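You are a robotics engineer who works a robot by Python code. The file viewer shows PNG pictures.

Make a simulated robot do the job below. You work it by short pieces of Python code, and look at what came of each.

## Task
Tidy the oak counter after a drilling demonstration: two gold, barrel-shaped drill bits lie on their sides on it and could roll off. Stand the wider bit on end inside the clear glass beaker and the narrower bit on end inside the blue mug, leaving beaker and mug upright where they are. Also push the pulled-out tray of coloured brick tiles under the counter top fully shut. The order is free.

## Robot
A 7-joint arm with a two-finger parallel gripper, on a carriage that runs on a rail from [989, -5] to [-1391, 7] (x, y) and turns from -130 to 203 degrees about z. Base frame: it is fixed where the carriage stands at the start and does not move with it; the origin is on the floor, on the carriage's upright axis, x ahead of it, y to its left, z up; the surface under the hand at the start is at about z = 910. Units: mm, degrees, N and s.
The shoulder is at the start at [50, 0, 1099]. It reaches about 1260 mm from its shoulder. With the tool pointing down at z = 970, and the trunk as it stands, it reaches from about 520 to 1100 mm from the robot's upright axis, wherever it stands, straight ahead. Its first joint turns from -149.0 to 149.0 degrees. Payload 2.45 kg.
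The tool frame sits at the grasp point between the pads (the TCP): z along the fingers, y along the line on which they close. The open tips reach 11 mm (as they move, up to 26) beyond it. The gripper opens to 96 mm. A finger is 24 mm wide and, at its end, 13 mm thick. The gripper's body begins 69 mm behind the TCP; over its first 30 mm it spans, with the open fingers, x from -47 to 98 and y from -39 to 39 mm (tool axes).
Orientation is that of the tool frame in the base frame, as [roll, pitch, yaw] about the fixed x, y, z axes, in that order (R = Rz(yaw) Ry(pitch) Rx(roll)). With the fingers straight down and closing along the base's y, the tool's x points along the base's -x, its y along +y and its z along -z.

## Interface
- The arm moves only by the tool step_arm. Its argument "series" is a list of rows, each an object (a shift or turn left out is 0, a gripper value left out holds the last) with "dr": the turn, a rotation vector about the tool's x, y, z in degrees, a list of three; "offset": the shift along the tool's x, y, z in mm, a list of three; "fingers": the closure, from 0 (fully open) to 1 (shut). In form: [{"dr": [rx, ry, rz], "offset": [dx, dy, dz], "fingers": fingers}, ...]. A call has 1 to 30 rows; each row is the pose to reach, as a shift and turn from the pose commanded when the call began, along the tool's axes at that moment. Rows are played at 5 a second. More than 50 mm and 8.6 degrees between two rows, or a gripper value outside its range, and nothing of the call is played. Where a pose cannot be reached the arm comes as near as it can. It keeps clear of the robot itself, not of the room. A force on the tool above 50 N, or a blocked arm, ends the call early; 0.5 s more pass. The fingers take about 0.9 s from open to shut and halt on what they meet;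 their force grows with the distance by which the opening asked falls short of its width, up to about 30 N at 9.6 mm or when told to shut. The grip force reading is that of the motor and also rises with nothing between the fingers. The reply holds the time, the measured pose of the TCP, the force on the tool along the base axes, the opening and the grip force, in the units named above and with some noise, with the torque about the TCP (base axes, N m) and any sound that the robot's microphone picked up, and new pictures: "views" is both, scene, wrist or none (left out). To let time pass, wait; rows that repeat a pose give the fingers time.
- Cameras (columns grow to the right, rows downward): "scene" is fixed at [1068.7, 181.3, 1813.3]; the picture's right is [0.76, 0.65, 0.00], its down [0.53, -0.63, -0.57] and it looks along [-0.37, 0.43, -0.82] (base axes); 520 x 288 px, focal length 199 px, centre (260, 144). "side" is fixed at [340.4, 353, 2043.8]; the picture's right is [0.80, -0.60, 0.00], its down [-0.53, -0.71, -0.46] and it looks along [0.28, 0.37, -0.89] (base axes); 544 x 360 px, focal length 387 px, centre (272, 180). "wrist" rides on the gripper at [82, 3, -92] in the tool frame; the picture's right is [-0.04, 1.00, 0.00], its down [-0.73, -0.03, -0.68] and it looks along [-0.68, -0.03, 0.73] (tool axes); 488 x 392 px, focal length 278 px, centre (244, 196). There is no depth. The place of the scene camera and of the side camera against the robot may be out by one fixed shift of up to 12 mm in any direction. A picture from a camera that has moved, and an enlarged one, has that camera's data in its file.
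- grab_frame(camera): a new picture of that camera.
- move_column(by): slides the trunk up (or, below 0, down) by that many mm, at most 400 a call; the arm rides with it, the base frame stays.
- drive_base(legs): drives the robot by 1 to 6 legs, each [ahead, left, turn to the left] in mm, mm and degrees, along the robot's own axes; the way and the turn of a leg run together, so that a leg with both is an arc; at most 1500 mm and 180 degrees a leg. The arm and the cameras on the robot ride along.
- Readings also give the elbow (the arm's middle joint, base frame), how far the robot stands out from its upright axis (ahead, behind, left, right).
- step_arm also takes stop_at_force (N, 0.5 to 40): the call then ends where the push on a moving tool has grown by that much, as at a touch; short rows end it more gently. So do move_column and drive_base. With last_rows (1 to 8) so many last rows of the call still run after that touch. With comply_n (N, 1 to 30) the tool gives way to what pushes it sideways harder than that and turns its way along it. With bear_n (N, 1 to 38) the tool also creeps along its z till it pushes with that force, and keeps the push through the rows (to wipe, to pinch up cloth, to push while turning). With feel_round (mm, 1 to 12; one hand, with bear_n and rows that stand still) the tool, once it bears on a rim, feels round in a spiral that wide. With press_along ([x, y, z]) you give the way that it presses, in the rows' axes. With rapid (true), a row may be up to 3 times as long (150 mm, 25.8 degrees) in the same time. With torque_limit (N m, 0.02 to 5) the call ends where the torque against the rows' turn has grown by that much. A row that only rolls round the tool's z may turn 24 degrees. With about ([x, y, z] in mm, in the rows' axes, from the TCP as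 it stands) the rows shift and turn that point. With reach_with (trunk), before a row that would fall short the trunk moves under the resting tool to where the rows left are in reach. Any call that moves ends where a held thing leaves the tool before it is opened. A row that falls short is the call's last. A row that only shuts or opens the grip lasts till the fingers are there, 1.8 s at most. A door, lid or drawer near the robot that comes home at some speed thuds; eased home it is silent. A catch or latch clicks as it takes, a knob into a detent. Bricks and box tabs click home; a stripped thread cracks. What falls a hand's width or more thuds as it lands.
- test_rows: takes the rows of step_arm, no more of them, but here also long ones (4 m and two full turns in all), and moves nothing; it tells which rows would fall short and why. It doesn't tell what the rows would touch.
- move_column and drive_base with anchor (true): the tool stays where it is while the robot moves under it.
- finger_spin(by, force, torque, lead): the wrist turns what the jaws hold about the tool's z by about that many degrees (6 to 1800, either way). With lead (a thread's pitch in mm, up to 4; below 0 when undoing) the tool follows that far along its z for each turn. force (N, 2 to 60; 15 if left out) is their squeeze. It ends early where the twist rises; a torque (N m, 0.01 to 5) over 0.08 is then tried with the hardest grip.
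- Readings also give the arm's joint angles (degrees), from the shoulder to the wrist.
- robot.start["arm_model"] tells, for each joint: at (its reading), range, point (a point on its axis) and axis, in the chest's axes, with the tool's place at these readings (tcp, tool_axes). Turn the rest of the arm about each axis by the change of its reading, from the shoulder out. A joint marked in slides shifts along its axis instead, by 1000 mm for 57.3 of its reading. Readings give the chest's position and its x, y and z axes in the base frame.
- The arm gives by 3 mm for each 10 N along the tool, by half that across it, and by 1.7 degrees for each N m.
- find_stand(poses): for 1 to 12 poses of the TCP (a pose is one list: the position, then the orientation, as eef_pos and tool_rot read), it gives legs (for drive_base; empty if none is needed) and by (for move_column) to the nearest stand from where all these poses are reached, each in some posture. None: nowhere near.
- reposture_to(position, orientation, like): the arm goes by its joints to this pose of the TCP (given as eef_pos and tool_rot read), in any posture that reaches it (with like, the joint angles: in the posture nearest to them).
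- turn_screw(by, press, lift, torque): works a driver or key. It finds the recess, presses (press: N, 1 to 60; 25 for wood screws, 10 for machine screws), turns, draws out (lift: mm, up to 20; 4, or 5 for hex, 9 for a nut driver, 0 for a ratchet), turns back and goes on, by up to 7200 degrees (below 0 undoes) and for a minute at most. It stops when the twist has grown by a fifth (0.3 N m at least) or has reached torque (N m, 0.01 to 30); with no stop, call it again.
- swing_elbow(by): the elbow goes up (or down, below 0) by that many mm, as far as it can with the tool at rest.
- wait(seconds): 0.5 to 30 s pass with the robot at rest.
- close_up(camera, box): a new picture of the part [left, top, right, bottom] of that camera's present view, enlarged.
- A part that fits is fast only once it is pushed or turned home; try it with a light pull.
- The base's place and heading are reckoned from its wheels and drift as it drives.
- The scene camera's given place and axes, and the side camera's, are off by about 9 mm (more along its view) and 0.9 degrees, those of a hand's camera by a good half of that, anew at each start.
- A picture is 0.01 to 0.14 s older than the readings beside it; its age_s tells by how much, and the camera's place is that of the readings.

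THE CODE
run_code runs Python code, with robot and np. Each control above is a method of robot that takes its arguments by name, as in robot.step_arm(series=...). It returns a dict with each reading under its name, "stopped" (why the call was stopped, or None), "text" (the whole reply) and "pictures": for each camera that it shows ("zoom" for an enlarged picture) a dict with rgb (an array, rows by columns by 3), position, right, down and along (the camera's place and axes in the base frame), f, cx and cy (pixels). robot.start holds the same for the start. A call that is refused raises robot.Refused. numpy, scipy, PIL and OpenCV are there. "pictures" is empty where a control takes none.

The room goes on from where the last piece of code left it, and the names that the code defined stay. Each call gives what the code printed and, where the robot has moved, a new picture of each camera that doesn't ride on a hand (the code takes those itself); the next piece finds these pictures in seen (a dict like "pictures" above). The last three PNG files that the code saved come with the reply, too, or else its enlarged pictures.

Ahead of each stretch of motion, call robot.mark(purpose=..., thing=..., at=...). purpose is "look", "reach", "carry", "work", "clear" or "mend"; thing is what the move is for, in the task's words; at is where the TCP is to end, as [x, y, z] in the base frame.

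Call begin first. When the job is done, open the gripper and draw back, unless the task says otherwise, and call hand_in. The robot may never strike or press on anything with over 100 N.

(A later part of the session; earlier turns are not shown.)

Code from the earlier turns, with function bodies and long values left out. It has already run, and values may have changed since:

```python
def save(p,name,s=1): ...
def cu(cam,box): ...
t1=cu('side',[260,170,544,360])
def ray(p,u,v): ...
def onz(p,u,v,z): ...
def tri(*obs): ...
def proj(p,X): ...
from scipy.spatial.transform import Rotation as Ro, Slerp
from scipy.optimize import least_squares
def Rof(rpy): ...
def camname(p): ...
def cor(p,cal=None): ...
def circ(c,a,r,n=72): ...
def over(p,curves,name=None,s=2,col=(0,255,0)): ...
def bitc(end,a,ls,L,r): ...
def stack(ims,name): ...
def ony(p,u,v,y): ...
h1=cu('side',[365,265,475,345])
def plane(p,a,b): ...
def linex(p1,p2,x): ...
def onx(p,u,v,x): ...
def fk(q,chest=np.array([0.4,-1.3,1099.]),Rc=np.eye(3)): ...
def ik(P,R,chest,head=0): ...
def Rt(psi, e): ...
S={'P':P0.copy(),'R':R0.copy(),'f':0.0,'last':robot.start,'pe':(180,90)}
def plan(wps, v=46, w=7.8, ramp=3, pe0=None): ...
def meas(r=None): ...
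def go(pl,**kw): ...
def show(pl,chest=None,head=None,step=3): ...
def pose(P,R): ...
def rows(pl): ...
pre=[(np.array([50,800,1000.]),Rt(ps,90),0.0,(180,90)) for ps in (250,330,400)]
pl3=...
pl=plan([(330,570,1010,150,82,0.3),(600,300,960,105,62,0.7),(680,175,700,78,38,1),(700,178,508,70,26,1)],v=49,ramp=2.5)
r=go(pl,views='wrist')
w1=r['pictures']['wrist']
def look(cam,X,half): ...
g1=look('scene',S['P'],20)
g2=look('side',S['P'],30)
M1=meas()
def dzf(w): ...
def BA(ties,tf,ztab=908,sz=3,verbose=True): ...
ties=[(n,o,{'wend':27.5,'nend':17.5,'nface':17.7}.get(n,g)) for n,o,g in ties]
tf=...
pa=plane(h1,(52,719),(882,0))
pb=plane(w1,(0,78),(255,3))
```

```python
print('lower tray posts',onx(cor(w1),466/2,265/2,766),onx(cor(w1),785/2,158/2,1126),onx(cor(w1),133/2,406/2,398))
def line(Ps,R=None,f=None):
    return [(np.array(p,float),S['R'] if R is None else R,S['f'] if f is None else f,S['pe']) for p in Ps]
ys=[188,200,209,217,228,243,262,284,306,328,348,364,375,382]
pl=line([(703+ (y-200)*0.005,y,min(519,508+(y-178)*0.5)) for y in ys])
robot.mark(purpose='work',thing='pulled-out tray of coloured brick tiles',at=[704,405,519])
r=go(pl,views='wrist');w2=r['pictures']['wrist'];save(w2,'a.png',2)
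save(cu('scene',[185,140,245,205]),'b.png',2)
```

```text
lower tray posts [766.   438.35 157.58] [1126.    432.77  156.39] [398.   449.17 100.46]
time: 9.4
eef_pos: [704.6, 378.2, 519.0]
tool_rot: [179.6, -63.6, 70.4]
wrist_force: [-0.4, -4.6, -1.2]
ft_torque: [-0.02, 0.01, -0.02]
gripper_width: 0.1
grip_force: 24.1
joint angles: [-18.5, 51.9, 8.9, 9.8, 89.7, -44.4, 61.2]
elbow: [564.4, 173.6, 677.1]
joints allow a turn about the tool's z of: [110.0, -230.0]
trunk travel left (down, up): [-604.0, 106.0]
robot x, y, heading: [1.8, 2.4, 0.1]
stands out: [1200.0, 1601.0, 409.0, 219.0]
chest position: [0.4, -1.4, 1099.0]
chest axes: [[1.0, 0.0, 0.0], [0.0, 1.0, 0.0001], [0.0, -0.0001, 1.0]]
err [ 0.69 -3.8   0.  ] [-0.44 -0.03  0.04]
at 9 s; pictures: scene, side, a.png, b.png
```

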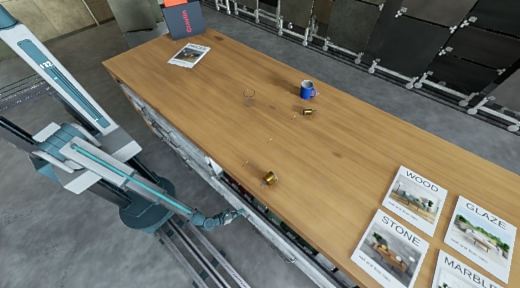

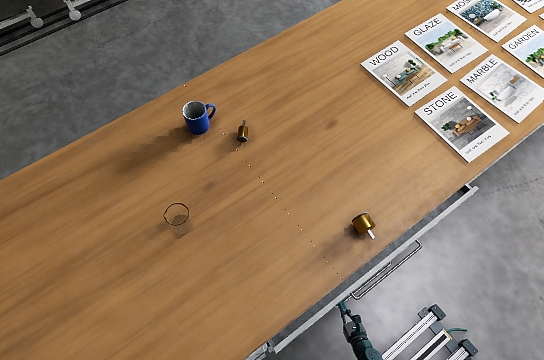

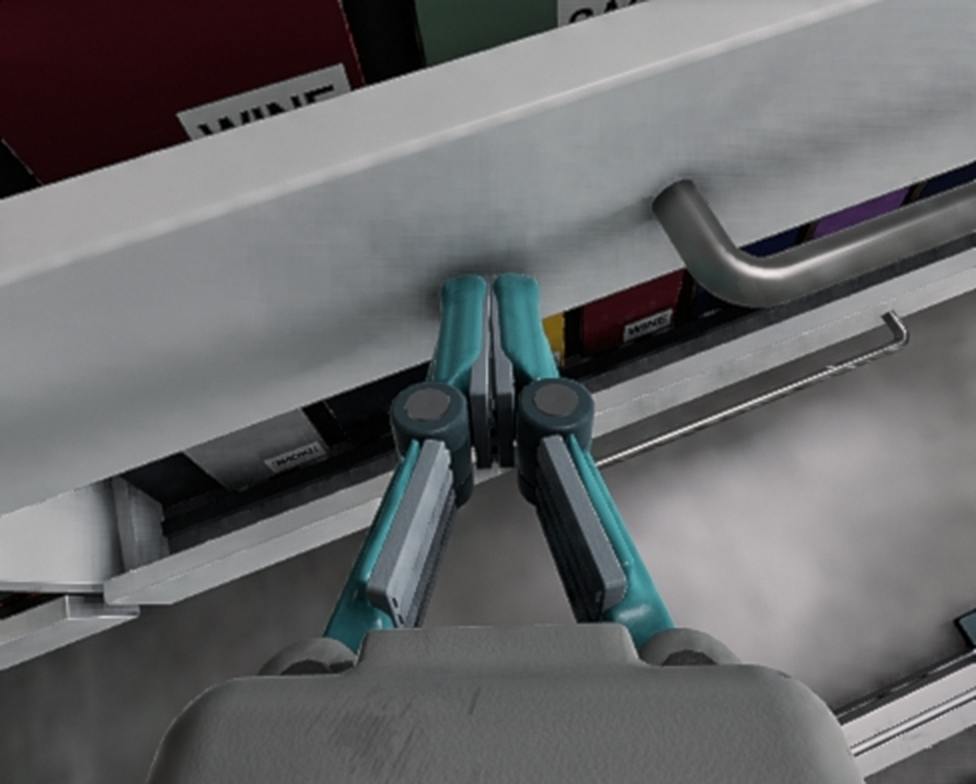

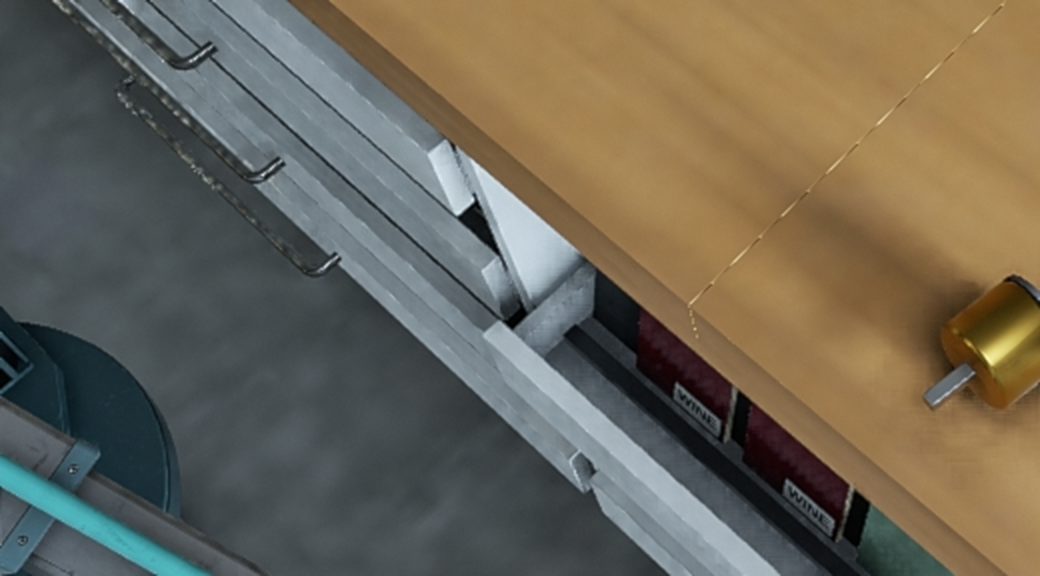

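```python
pl=line([(704,y,519) for y in np.arange(387,436,4.)])
r=go(pl,views='wrist',stop_at_force=10);w3=r['pictures']['wrist'];save(w3,'a.png',2)
h4=cu('scene',[185,140,245,205]);save(h4,'b.png',2);h5=cu('scene',[200,170,340,288]);save(h5,'c.png',2)
```

```text
time: 12.0
eef_pos: [703.1, 409.9, 519.0]
tool_rot: [179.5, -63.6, 70.2]
wrist_force: [-0.1, -4.2, -1.3]
ft_torque: [-0.01, 0.0, -0.04]
gripper_width: 0.1
grip_force: 24.5
joint angles: [-21.2, 52.4, 9.1, 10.0, 90.9, -42.0, 62.0]
elbow: [561.4, 200.3, 674.6]
joints allow a turn about the tool's z of: [110.0, -230.0]
trunk travel left (down, up): [-604.0, 106.0]
robot x, y, heading: [1.8, 2.4, 0.1]
stands out: [1200.0, 1601.0, 439.0, 218.0]
chest position: [0.5, -1.4, 1099.1]
chest axes: [[1.0, 0.0005, -0.0001], [-0.0005, 1.0, 0.0001], [0.0001, -0.0001, 1.0]]
heard: thud
stopped in row 10: the force on the tool changed by as much as was asked; the commanded pose now lies on the row's line, as far along as the tool got
err [0. 0. 0.] [0. 0. 0.]
at 12 s; pictures: scene, side, a.png, b.png, c.png
```

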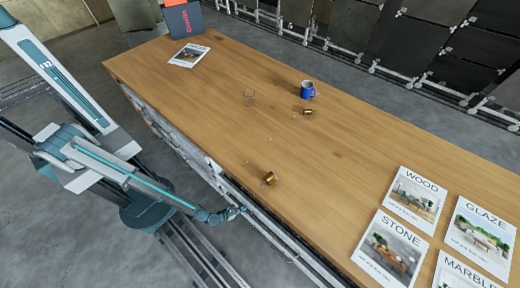

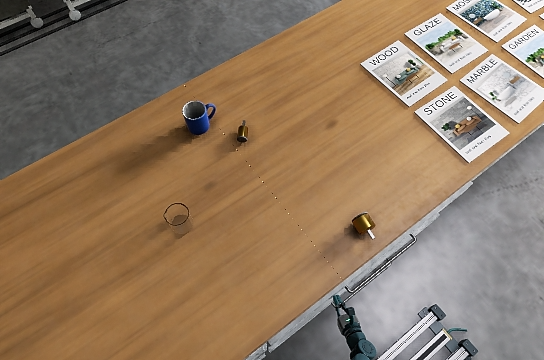

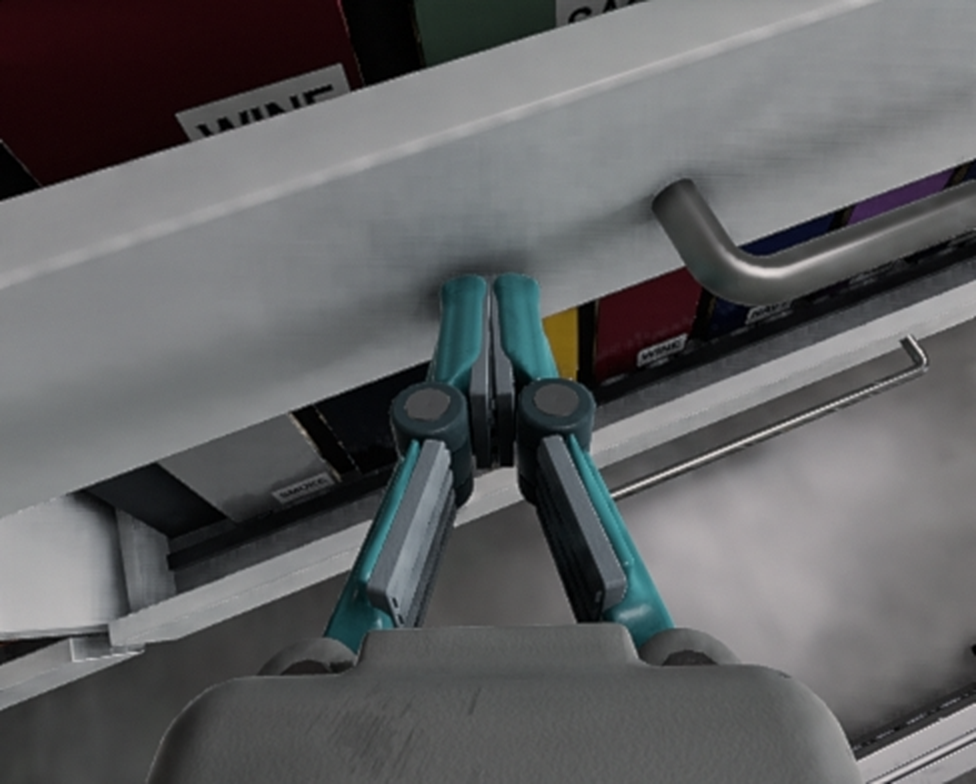

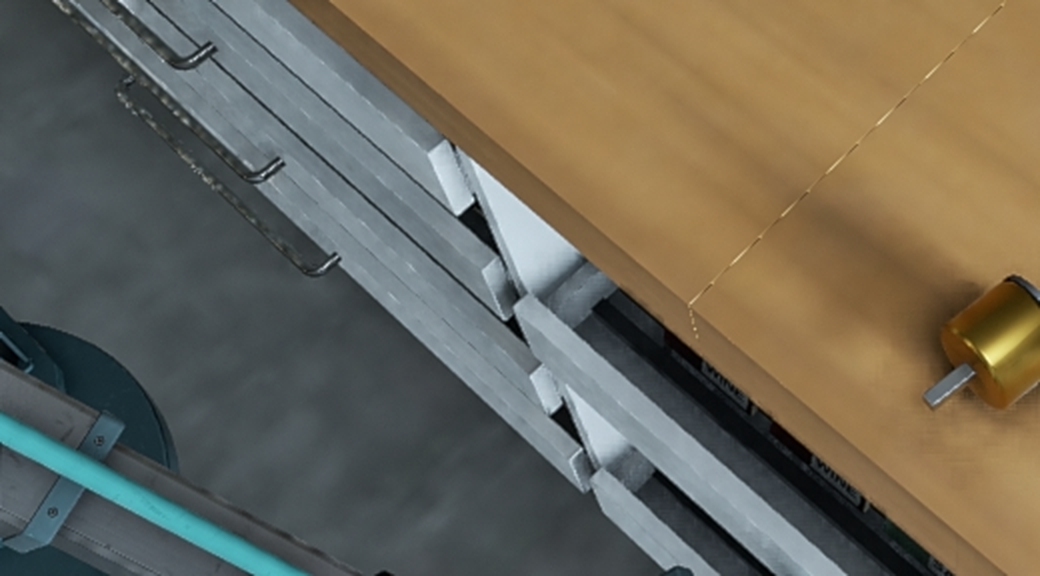

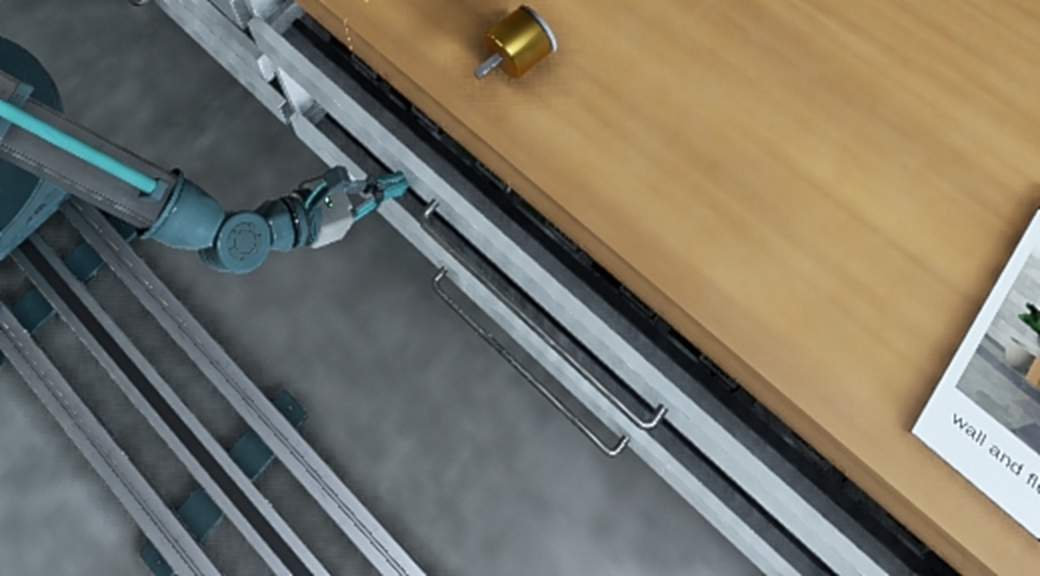

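```python
S['P']=np.array([704,411.5,519.]);S['R']=Rt(70,26)
Ew=np.array([810.6,472,934.6]);aw=Rt(79,0)[:,2]
pg=Ew-40*aw+[0,0,1.5]
pl=plan([(712,358,570,71,23,0.95),(768,348,850,77,6,0.65),(790,375,932,79,0.5,0.62),(*pg,79,0,0.62)],v=46,ramp=3)
show(pl,step=1);print(len(pl),robot.test_rows(series=rows(pl))['text'])
robot.mark(purpose='reach',thing='wider drill bit',at=[811,473,935])
r=go(pl,views='wrist');w4=r['pictures']['wrist'];M2=meas();W2=r['gripper_width']
g3=look('scene',Ew-10*aw,20);g4=look('side',Ew-10*aw,30)
cw=bitc(Ew,aw,30,79,27.5)
over(w4,cw,'a.png');over(g3,cw,'b.png');over(g4,cw,'c.png')
```

```text
0 [705. 400. 527.] [70. 26.] 0.99 [-20.2  52.6   9.4   9.4  90.8 -43.6  61.8]
1 [708. 377. 544.] [70. 25.] 0.98 [-17.9  53.2   9.1   9.1  90.  -46.2  61.7]
2 [714. 357. 579.] [71. 22.] 0.94 [-15.7  54.9   8.6   8.6  89.2 -49.6  62.3]
3 [721. 354. 621.] [72. 20.] 0.89 [-14.8  57.3   8.2   8.2  89.1 -52.2  63.5]
4 [729. 352. 663.] [73. 17.] 0.84 [-14.   59.8   7.9   7.9  89.3 -54.7  64.9]
5 [737. 350. 705.] [74. 15.] 0.79 [-13.4  62.4   7.7   7.7  89.5 -57.1  66.5]
6 [745. 349. 747.] [75. 12.] 0.74 [-12.8  65.    7.5   7.5  90.  -59.4  68.2]
7 [754. 348. 789.] [76. 10.] 0.7 [-12.3  67.7   7.5   7.5  90.7 -61.6  69.9]
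8 [764. 348. 831.] [77.  7.] 0.66 [-11.9  70.4   7.4   7.4  91.5 -63.7  71.7]
9 [773. 350. 872.] [78.  5.] 0.64 [-11.6  73.1   7.5   7.5  92.7 -65.5  73.5]
10 [782. 361. 913.] [79.  2.] 0.63 [-12.2  75.7   7.7   7.7  94.2 -66.6  75.3]
11 [795. 391. 934.] [79.  0.] 0.62 [-14.2  77.3   8.1   8.1  95.7 -65.3  76.1]
12 [801. 419. 936.] [79.  0.] 0.62 [-16.2  77.5   8.5   8.5  96.3 -63.4  76.1]
13 [803. 433. 936.] [79.  0.] 0.62 [-17.2  77.7   8.7   8.7  96.6 -62.4  76. ]
14 every row is in reach
time: 15.2
eef_pos: [803.7, 432.8, 936.6]
tool_rot: [154.0, -89.7, 105.3]
wrist_force: [-0.8, 1.7, -0.5]
ft_torque: [-0.01, 0.0, -0.03]
gripper_width: 36.0
grip_force: 0.0
joint angles: [-17.2, 77.8, 8.3, 9.1, 96.2, -62.5, 76.2]
elbow: [668.7, 188.9, 956.8]
joints allow a turn about the tool's z of: [90.0, -240.0]
trunk travel left (down, up): [-604.0, 106.0]
robot x, y, heading: [1.8, 2.4, 0.1]
stands out: [1200.0, 1601.0, 464.0, 219.0]
chest position: [0.4, -1.3, 1099.0]
chest axes: [[1.0, 0.0, 0.0], [0.0, 1.0, 0.0], [0.0, 0.0, 1.0]]
err [0.73 0.07 0.5 ] [-0.29 -0.08  0.3 ]
at 15 s; pictures: scene, side, a.png, b.png, c.png
```

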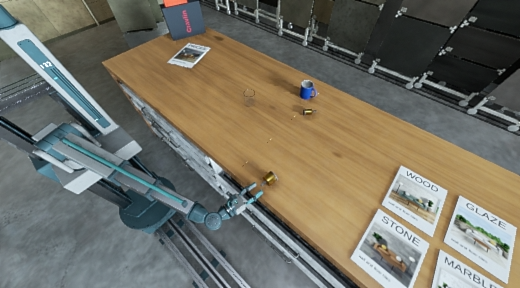

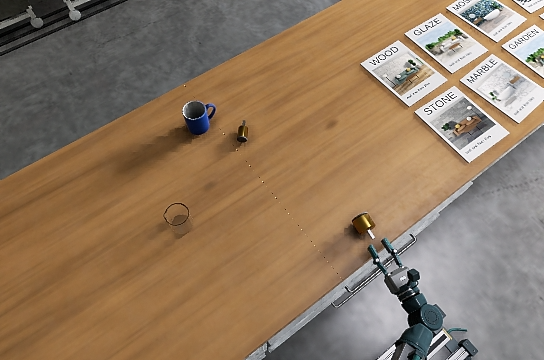

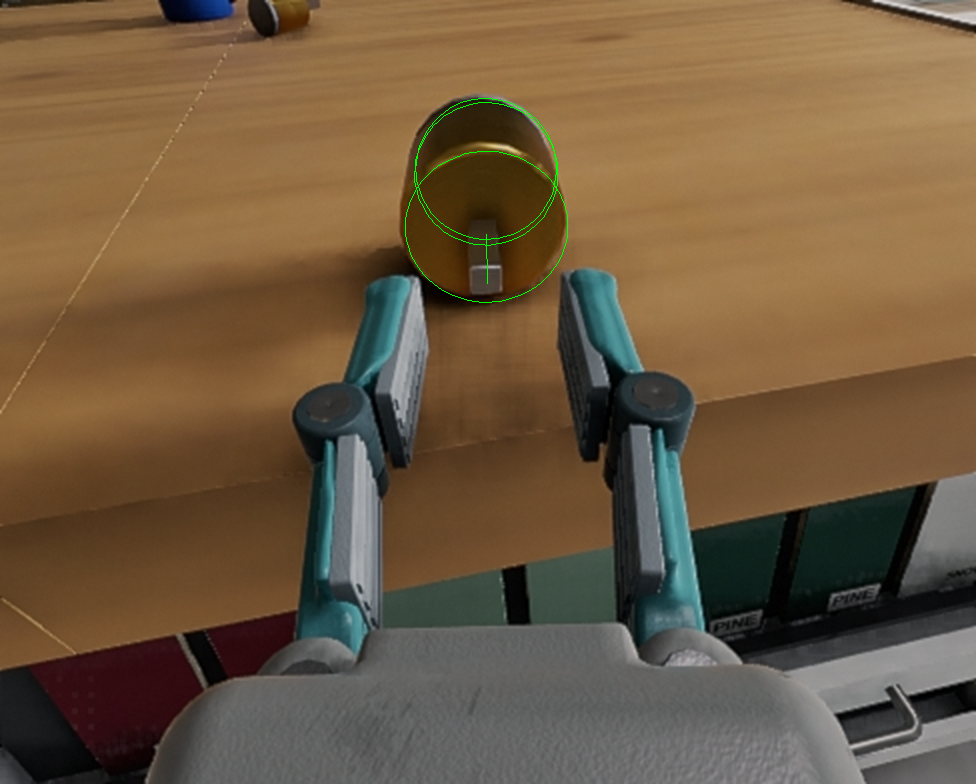

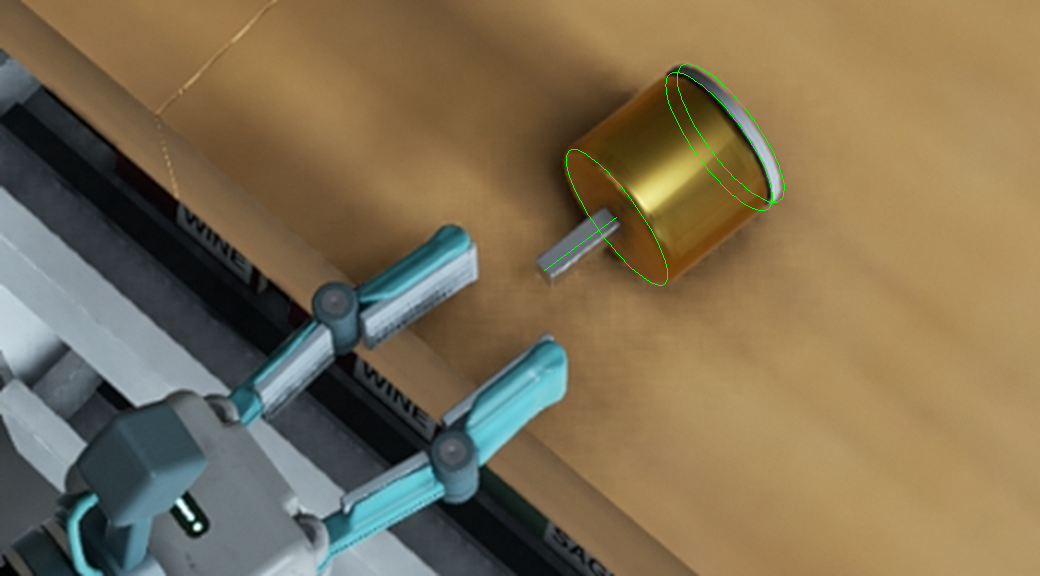

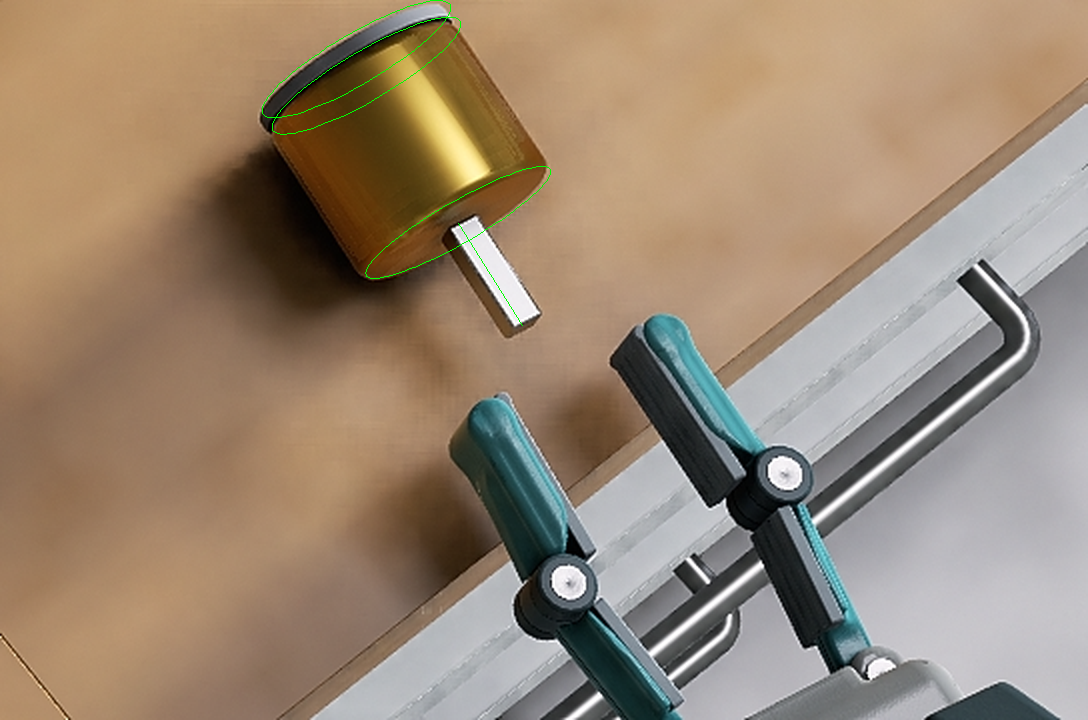

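```python
tf+=[(g3,335,302,*M2,36,'k',1,-1),(g3,453,452,*M2,36,'k',1,1),(g4,568,582,*M2,36,'k',1,-1),(g4,785,473,*M2,36,'k',1,1),(w4,328,406,*M2,36,'k',1,-1),(w4,657,394,*M2,36,'k',1,1),
(g4,506,394,*M2,36,'p',1,-1),(g4,637,326,*M2,36,'p',1,1),(g4,610,359,*M2,36,'p',-1,1),(g3,477,246,*M2,36,'p',1,-1),(g3,479,277,*M2,36,'p',-1,-1),(w4,419,278,*M2,36,'p',1,-1),(w4,562,273,*M2,36,'p',1,1)]
ties=[(n,o+[(w4,486,279)] if n=='wend' else o+[(w4,262,15)] if n=='nface' else o,g) for n,o,g in ties]
ties.append(('wroot_top',[(g4,465,222),(g3,609,216),(w4,483,221)],None))
ties.append(('wend_top',[(g4,527,320),(g3,544,267),(w4,485,266)],None))
ties.append(('seam',[(g3,157,113),(t1,325,413)],0.0))
CAL,xx=BA(ties,tf)
```

```text
cost 41.04936572797834 218 99
[[-2.06 -8.37 12.27  0.52 -0.76 -0.09]
 [-5.84 -2.76 -1.63 -0.34  0.27 -0.31]
 [-1.42  0.54 -6.81 -0.16  0.21  0.32]]
[ 12.25  61.04 -35.16  11.44  11.27  45.16 909.28   4.5    0.86]
wend [809.66 471.34 936.77] [0.42 0.89 0.78]
nend [ 747.79 1060.89  926.78] [0.94 1.32 1.07]
nface [ 696.66 1000.04  927.11] [0.85 1.22 1.04]
mug [ 610.37 1146.46 1004.45] [0.94 1.88 2.07]
brim [375.63 865.54 987.39] [0.74 0.95 1.33]
bbot [375.33 864.58 909.4 ] [0.73 0.92 1.28]
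tile1 [485.26 368.46 679.42] [1.9  1.81 5.35]
tile6 [1186.1   362.15  679.49] [2.82 2.16 5.33]
hc [768.82 209.25 519.93] [0.71 0.87 1.15]
wroot_top [814.73 498.84 940.8 ] [0.49 0.92 0.9 ]
wend_top [809.82 471.11 940.89] [0.47 0.92 0.88]
seam [662.15 437.01 909.37] [0.92 1.03 1.08]
[-0.1  0.1  0.3  0.2 -0.3 -0.5  0.1 -0.1 -0.1  0.7 -0.3  1.2  0.3  0.1  0.4 -0.1 -0.4  0.3 -0.4 -0.3  0.3 -0.6 -0.8  0.   0.3  0.6  0.  -0.1 -0.6
  0.2  0.9  0.5  0.9  1.1  1.6  0.7  0.   0.5  0.7  0.4  0.4  0.2  0.3  1.4 -0.1 -0.6  0.2 -1.2  0.5 -0.3 -0.1 -0.6  0.2 -0.9 -0.6 -1.1  1.1 -0.7
 -1.4  1.5 -0.2  0.3 -0.6  0.1 -0.7 -0.6 -0.7 -0.8 -0.8 -1.2]
at 15 s; pictures: none, as the robot has not moved
```

```python
ZT=909.6
Ew=np.array([809.7,471.2,937.0]);aw=Rt(79.5,0)[:,2]
G=Ew+0.7*aw+[-0.5,0,0]
pl=plan([(*G,79.5,0,0.78)],v=16,ramp=2)
pl+=[(G,pl[-1][1],1.0,pl[-1][3])]
r=go(pl,views='wrist');save(r['pictures']['wrist'],'a.png',2);save(look('side',Ew,30),'b.png',2)
```

```text
time: 17.1
eef_pos: [808.3, 470.0, 936.5]
tool_rot: [151.5, -89.7, 108.1]
wrist_force: [-0.3, -1.1, 0.2]
ft_torque: [-0.03, 0.0, 0.02]
gripper_width: 9.4
grip_force: 30.3
joint angles: [-19.7, 78.0, 8.8, 9.6, 96.6, -60.6, 76.2]
elbow: [677.9, 227.3, 957.6]
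joints allow a turn about the tool's z of: [90.0, -240.0]
trunk travel left (down, up): [-604.0, 106.0]
robot x, y, heading: [1.8, 2.4, 0.1]
stands out: [1200.0, 1601.0, 499.0, 219.0]
chest position: [0.4, -1.3, 1099.0]
chest axes: [[1.0, 0.0, 0.0], [0.0, 1.0, 0.0], [0.0, 0.0, 1.0]]
err [-1.03 -1.89 -0.5 ] [-0.29 -0.09  0.1 ]
at 17 s; pictures: scene, side, a.png, b.png
```

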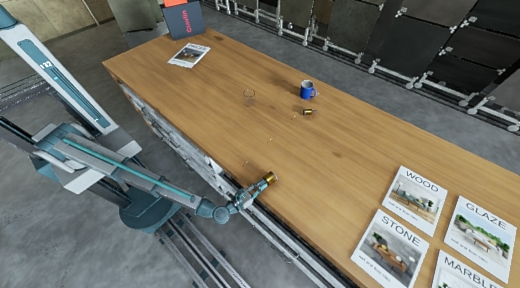

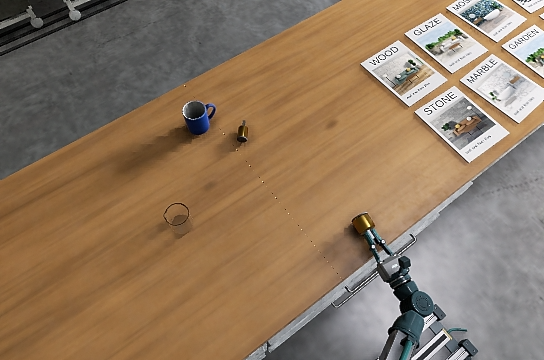

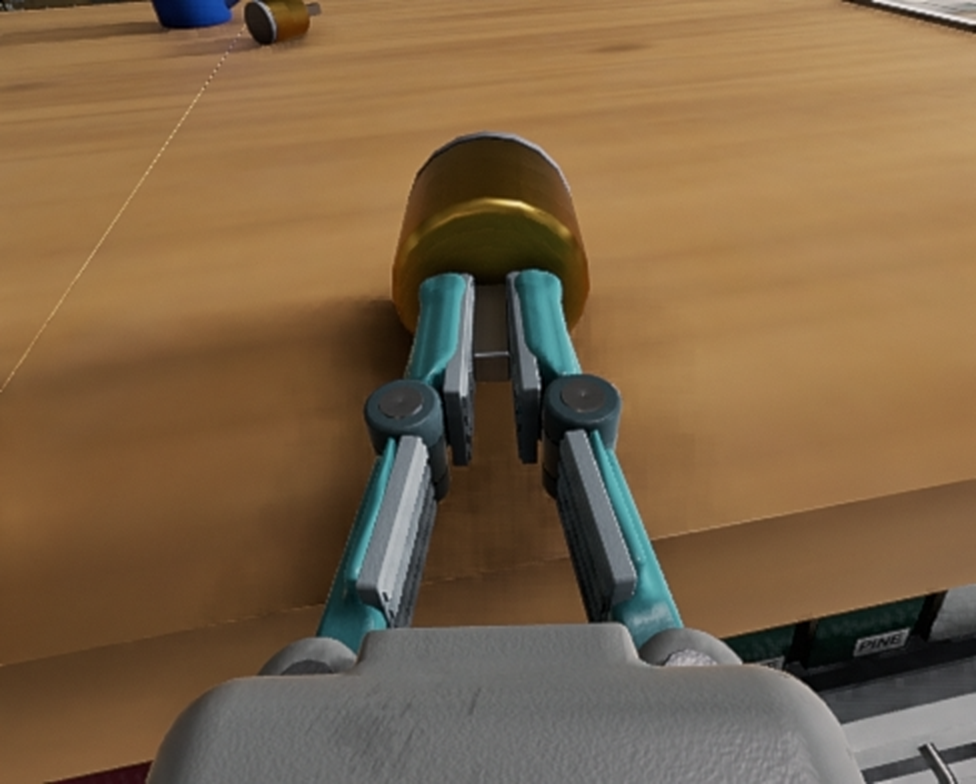

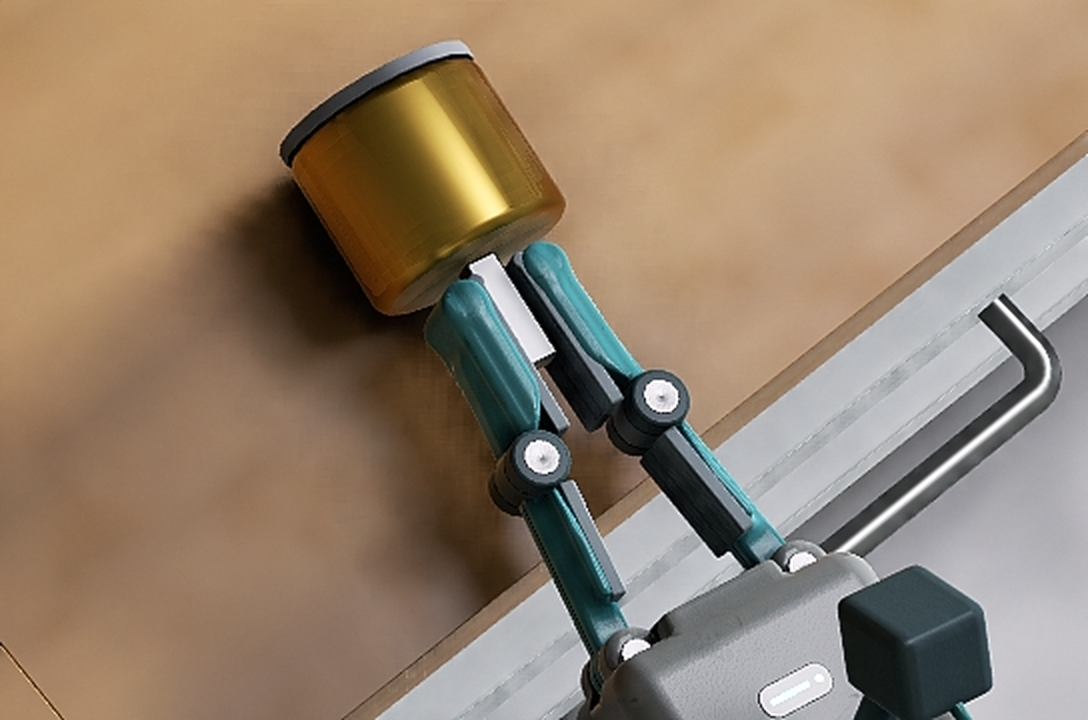

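```python
pl=plan([(808,474,962,82,5,1),(792,482,1050,115,45,1),(769,484,1105,170,90,1)],v=30,w=8.2,ramp=2.5)
show(pl,step=2);print(len(pl),robot.test_rows(series=rows(pl))['text'])
print([round(float((p[0]+79*p[1][:,2])[2]-27.5*np.cos(np.radians(p[3][1]))-ZT)) for p in pl])
robot.mark(purpose='carry',thing='wider drill bit',at=[375.5,865,992])
r=go(pl,views='wrist');w5=r['pictures']['wrist'];M3=meas()
g5=look('scene',M3[0]-[0,0,20],20);g6=look('side',M3[0]-[0,0,20],30)
cw=bitc(M3[0]+1.5*M3[1][:,2],M3[1][:,2],28.5,78.5,27.5)
over(w5,cw,'a.png');over(g5,cw,'b.png');over(g6,cw,'c.png')
```

```text
0 [809. 473. 949.] [80.  2.] 1.0 [-19.7  79.5   9.2   9.2  93.5 -60.8  79.1]
2 [805. 476. 989.] [88. 14.] 1.0 [-19.6  85.8   9.6   9.6  76.8 -67.7  91.1]
4 [ 800.  479. 1017.] [98. 26.] 1.0 [-20.3  91.   10.5  10.5  63.  -79.   96.6]
6 [ 795.  481. 1039.] [108.  38.] 1.0 [-21.8  94.9  11.6  11.6  51.8 -90.1  96.1]
8 [ 790.  482. 1057.] [119.  49.] 1.0 [-23.9  97.8  12.4  12.4  41.1 -99.4  91.1]
10 [ 785.  483. 1073.] [131.  60.] 1.0 [ -26.5  100.2   13.    13.    30.1 -106.    82.6]
12 [ 780.  484. 1087.] [143.  70.] 1.0 [ -29.2  102.    13.3   13.3   19.  -109.2   71.3]
14 [ 775.  484. 1098.] [156.  80.] 1.0 [ -31.7  103.4   13.1   13.1    8.7 -108.7   58.6]
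16 [ 770.  484. 1104.] [167.  88.] 1.0 [ -33.6  104.3   12.6   12.6    1.3 -105.5   46.7]
17 [ 769.  484. 1105.] [170.  90.] 1.0 [ -33.9  104.4   12.5   12.5   -0.  -104.4   44. ]
18 every row is in reach
[9, 23, 33, 42, 48, 54, 59, 64, 69, 75, 81, 87, 94, 100, 106, 111, 115, 116]
time: 21.2
eef_pos: [768.5, 482.8, 1104.3]
tool_rot: [180.0, -0.1, 170.0]
wrist_force: [0.0, -0.1, -0.9]
ft_torque: [-0.01, -0.02, 0.03]
gripper_width: 9.4
grip_force: 30.1
joint angles: [-33.9, 104.4, 12.1, 12.8, 0.0, -104.5, 43.9]
elbow: [691.4, 428.5, 1299.0]
joints allow a turn about the tool's z of: [120.0, -210.0]
trunk travel left (down, up): [-604.0, 106.0]
robot x, y, heading: [1.8, 2.4, 0.1]
stands out: [1200.0, 1601.0, 534.0, 219.0]
chest position: [0.5, -1.2, 1099.0]
chest axes: [[1.0, 0.0, -0.0001], [0.0, 1.0, -0.0001], [0.0001, 0.0001, 1.0]]
err [-0.5 -1.2 -0.7] [0.02 0.1  0.  ]
at 21 s; pictures: scene, side, a.png, b.png, c.png
```

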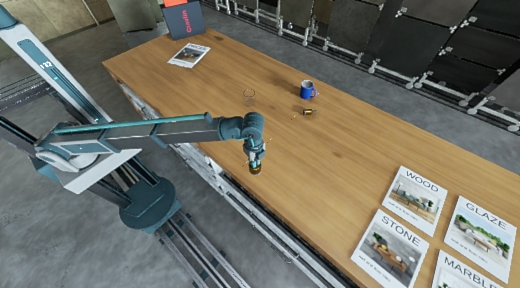

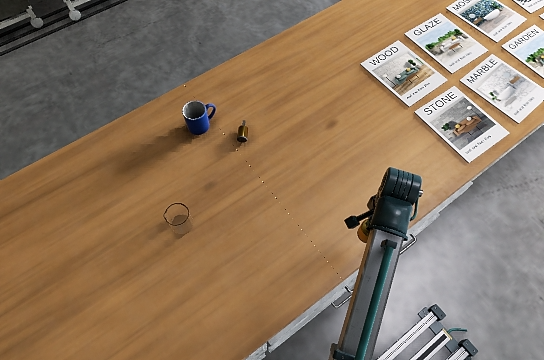

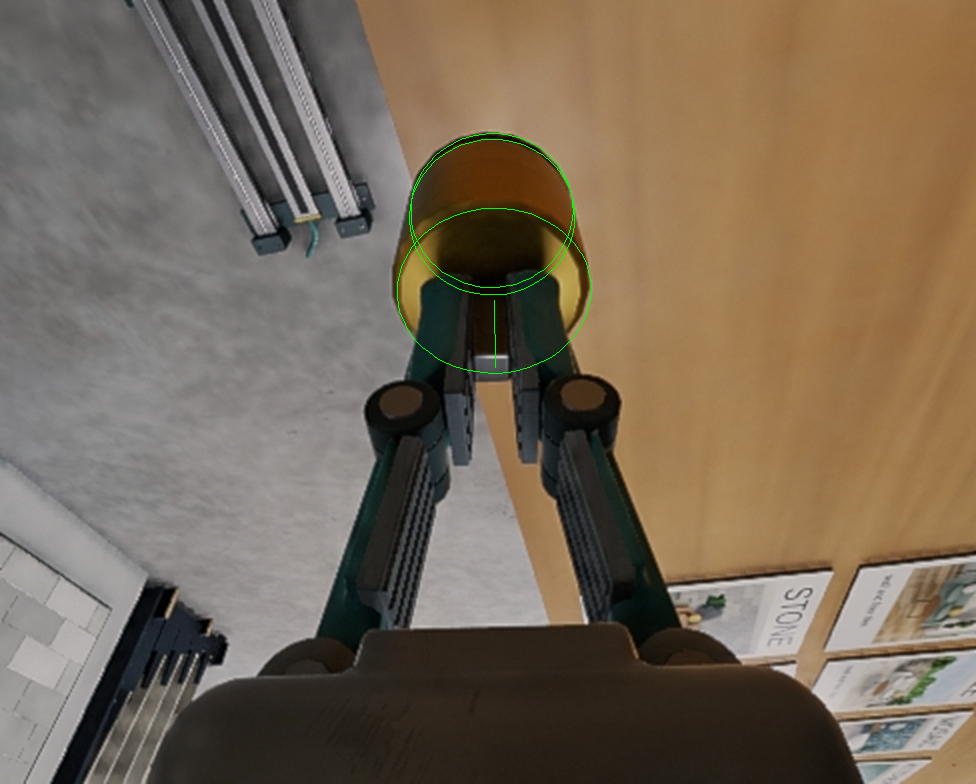

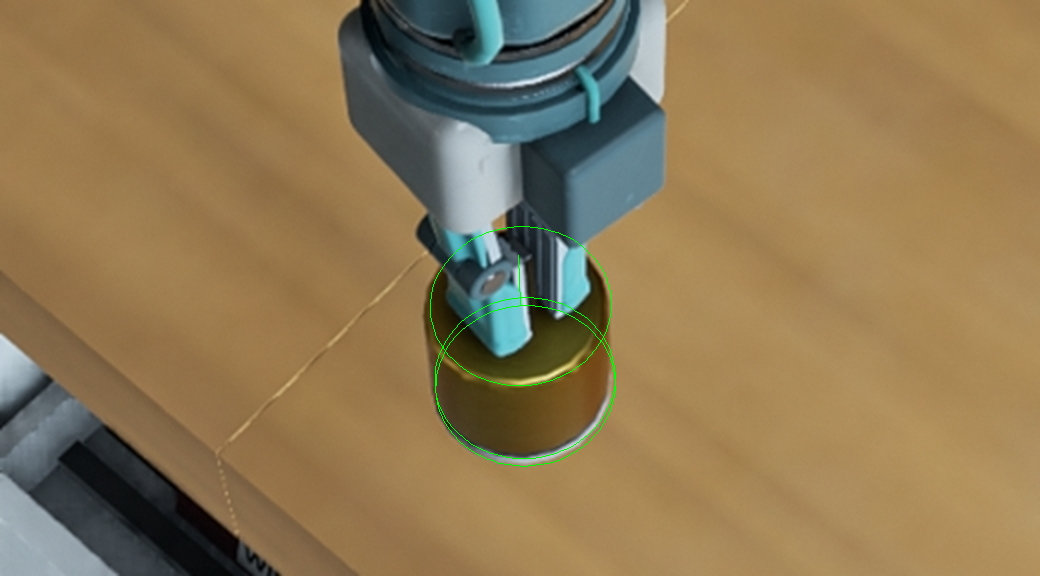

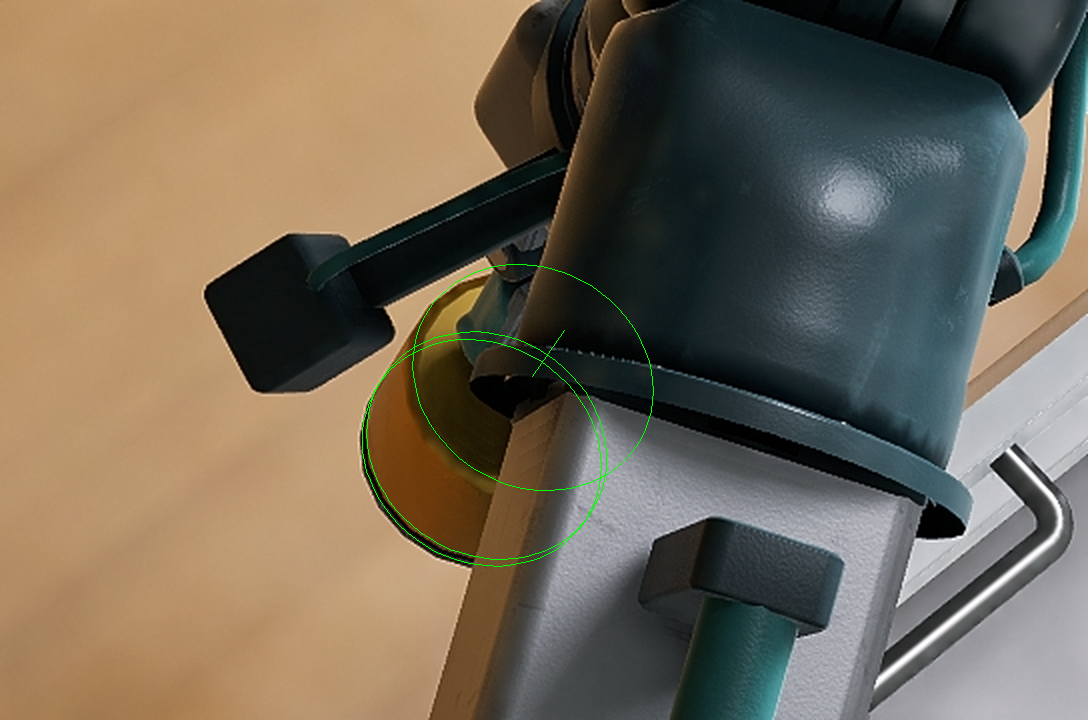

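```python
robot.mark(purpose='carry',thing='wider drill bit',at=[375.5,865,1105])
r=robot.drive_base(legs=[[643,-298,75]]);print(r['text']);S['last']=r
```

```text
time: 25.4
eef_pos: [375.1, 861.7, 1105.2]
tool_rot: [-179.9, -0.1, -114.5]
wrist_force: [0.4, 0.3, -1.7]
ft_torque: [-0.02, 0.01, -0.01]
gripper_width: 9.4
grip_force: 29.6
joint angles: [-33.9, 104.4, 12.1, 12.8, 0.1, -104.5, 43.9]
elbow: [408.9, 770.5, 1297.4]
trunk travel left (down, up): [-604.0, 106.0]
robot x, y, heading: [651.6, -4.3, 75.4]
stands out: [821.0, 674.0, 2209.0, 564.0]
chest position: [647.0, -4.4, 1099.7]
chest axes: [[0.2521, 0.9677, -0.0004], [-0.9677, 0.2521, -0.0001], [0.0, 0.0004, 1.0]]
cut short: leg 1
at 25 s; pictures: scene, side
```

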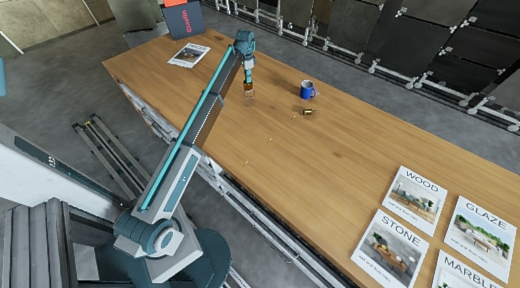

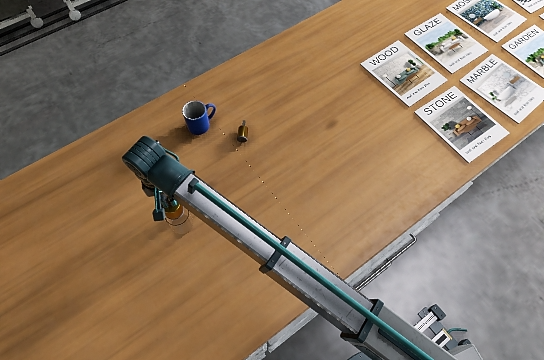

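```python
M4=meas();S['P'],S['R']=M4[0].copy(),Rt(245.45,90);S['pe']=(245.45,90)
B=np.array([375.5,865.2])
cb=[circ([*B,987.4],[0,0,1],35.5),circ([*B,ZT+1],[0,0,1],33)]
def chk(X,cur,h=(18,30)):
    w=robot.grab_frame(camera='wrist')['pictures']['wrist'];a=look('scene',X,h[0]);b=look('side',X,h[1])
    over(w,cur,'a.png');over(a,cur,'b.png');over(b,cur,'c.png');return w,a,b
def fing(M,w):
    kx,ky,kz,px,pz,wx,zt,zb,ks=xx[18:27]
    return [M[0]+M[1]@np.array([sx*kx,sy*(ky-48+w/2),kz+ks*dzf(w)]) for sx in(1,-1) for sy in (1,-1)]
cw=bitc(M4[0]+1.0*M4[1][:,2],M4[1][:,2],28.5,78.5,27.7)
w6,g7,g8=chk([*B,1020],cw+cb+fing(M4,9.4))
```

```text
at 25 s; pictures: a.png, b.png, c.png
```

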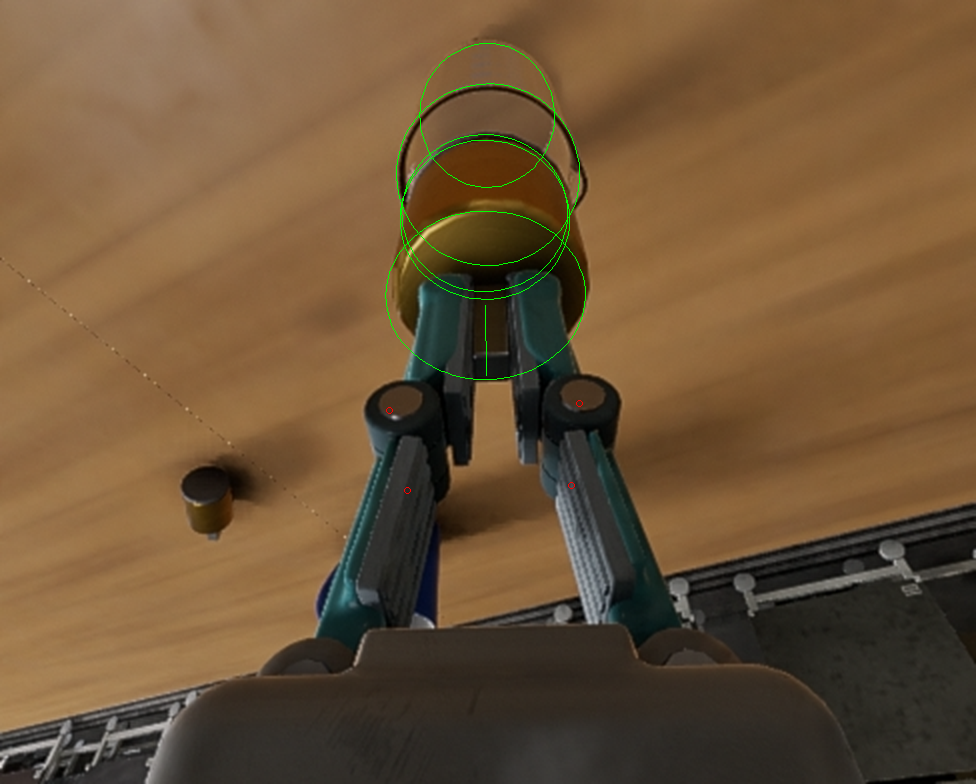

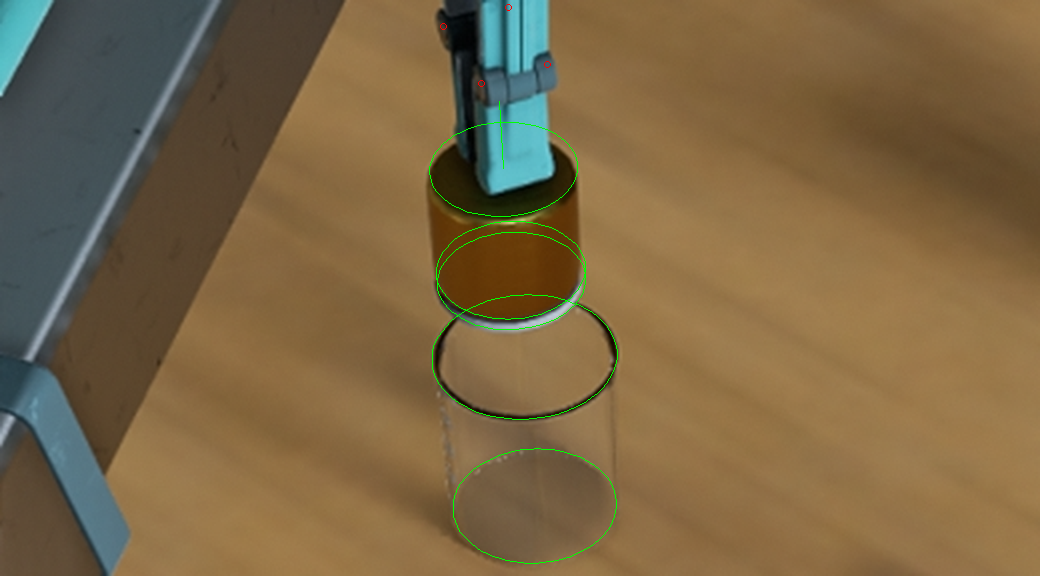

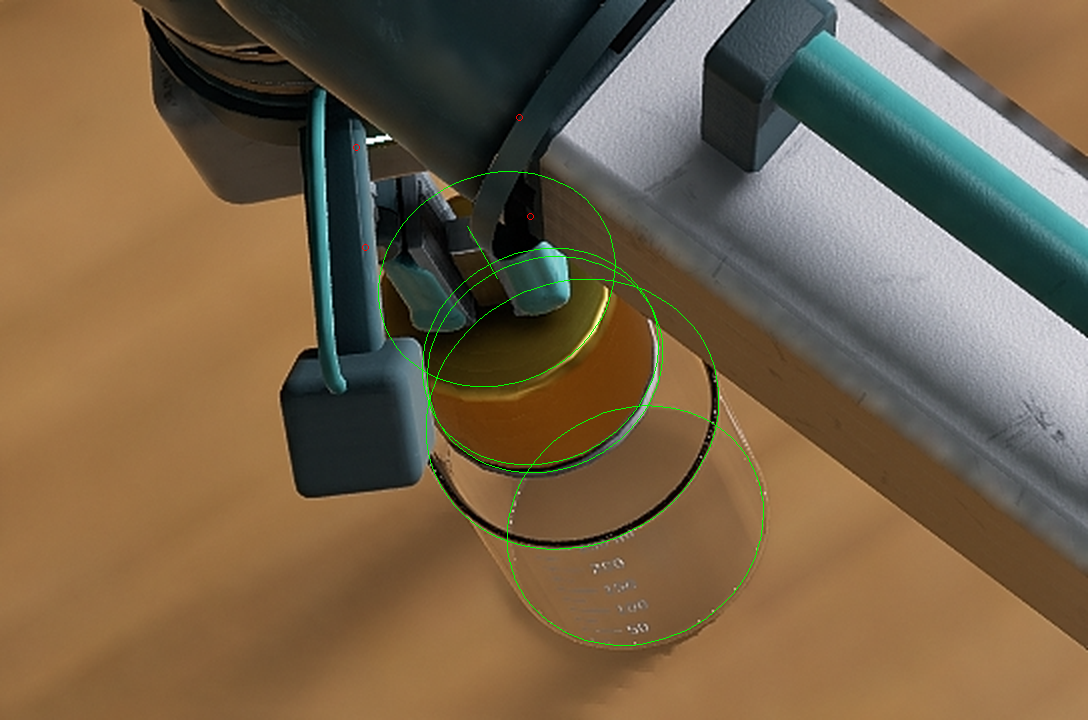

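```python
T=S['P']+[1.4,4.3,0];T[2]=1074
robot.mark(purpose='carry',thing='wider drill bit',at=[376,866,992])
pl=plan([(*T,245.45,90,1)],v=14,ramp=2)
r=go(pl);M5=meas()
cw=bitc([*B,1072],[0,0,-1],28.5,78.5,27.7)
w7,g9,g10=chk([*B,1000],cw+cb)
```

```text
time: 26.7
eef_pos: [376.2, 865.6, 1073.8]
tool_rot: [-179.9, -0.1, -114.5]
wrist_force: [0.2, 0.6, -1.8]
ft_torque: [-0.01, -0.02, 0.0]
gripper_width: 9.4
grip_force: 29.5
joint angles: [-33.7, 102.4, 12.0, 12.7, 0.1, -102.5, 43.7]
elbow: [407.0, 773.3, 1269.4]
joints allow a turn about the tool's z of: [120.0, -210.0]
trunk travel left (down, up): [-604.0, 106.0]
robot x, y, heading: [651.7, -4.3, 75.4]
stands out: [825.0, 673.0, 2209.0, 564.0]
chest position: [647.1, -4.6, 1099.7]
chest axes: [[0.2519, 0.9678, -0.0001], [-0.9678, 0.2519, -0.0001], [-0.0001, 0.0001, 1.0]]
err [-0.3 -0.4 -0.2] [-0.13 -0.05  0.05]
at 27 s; pictures: scene, side, a.png, b.png, c.png
```

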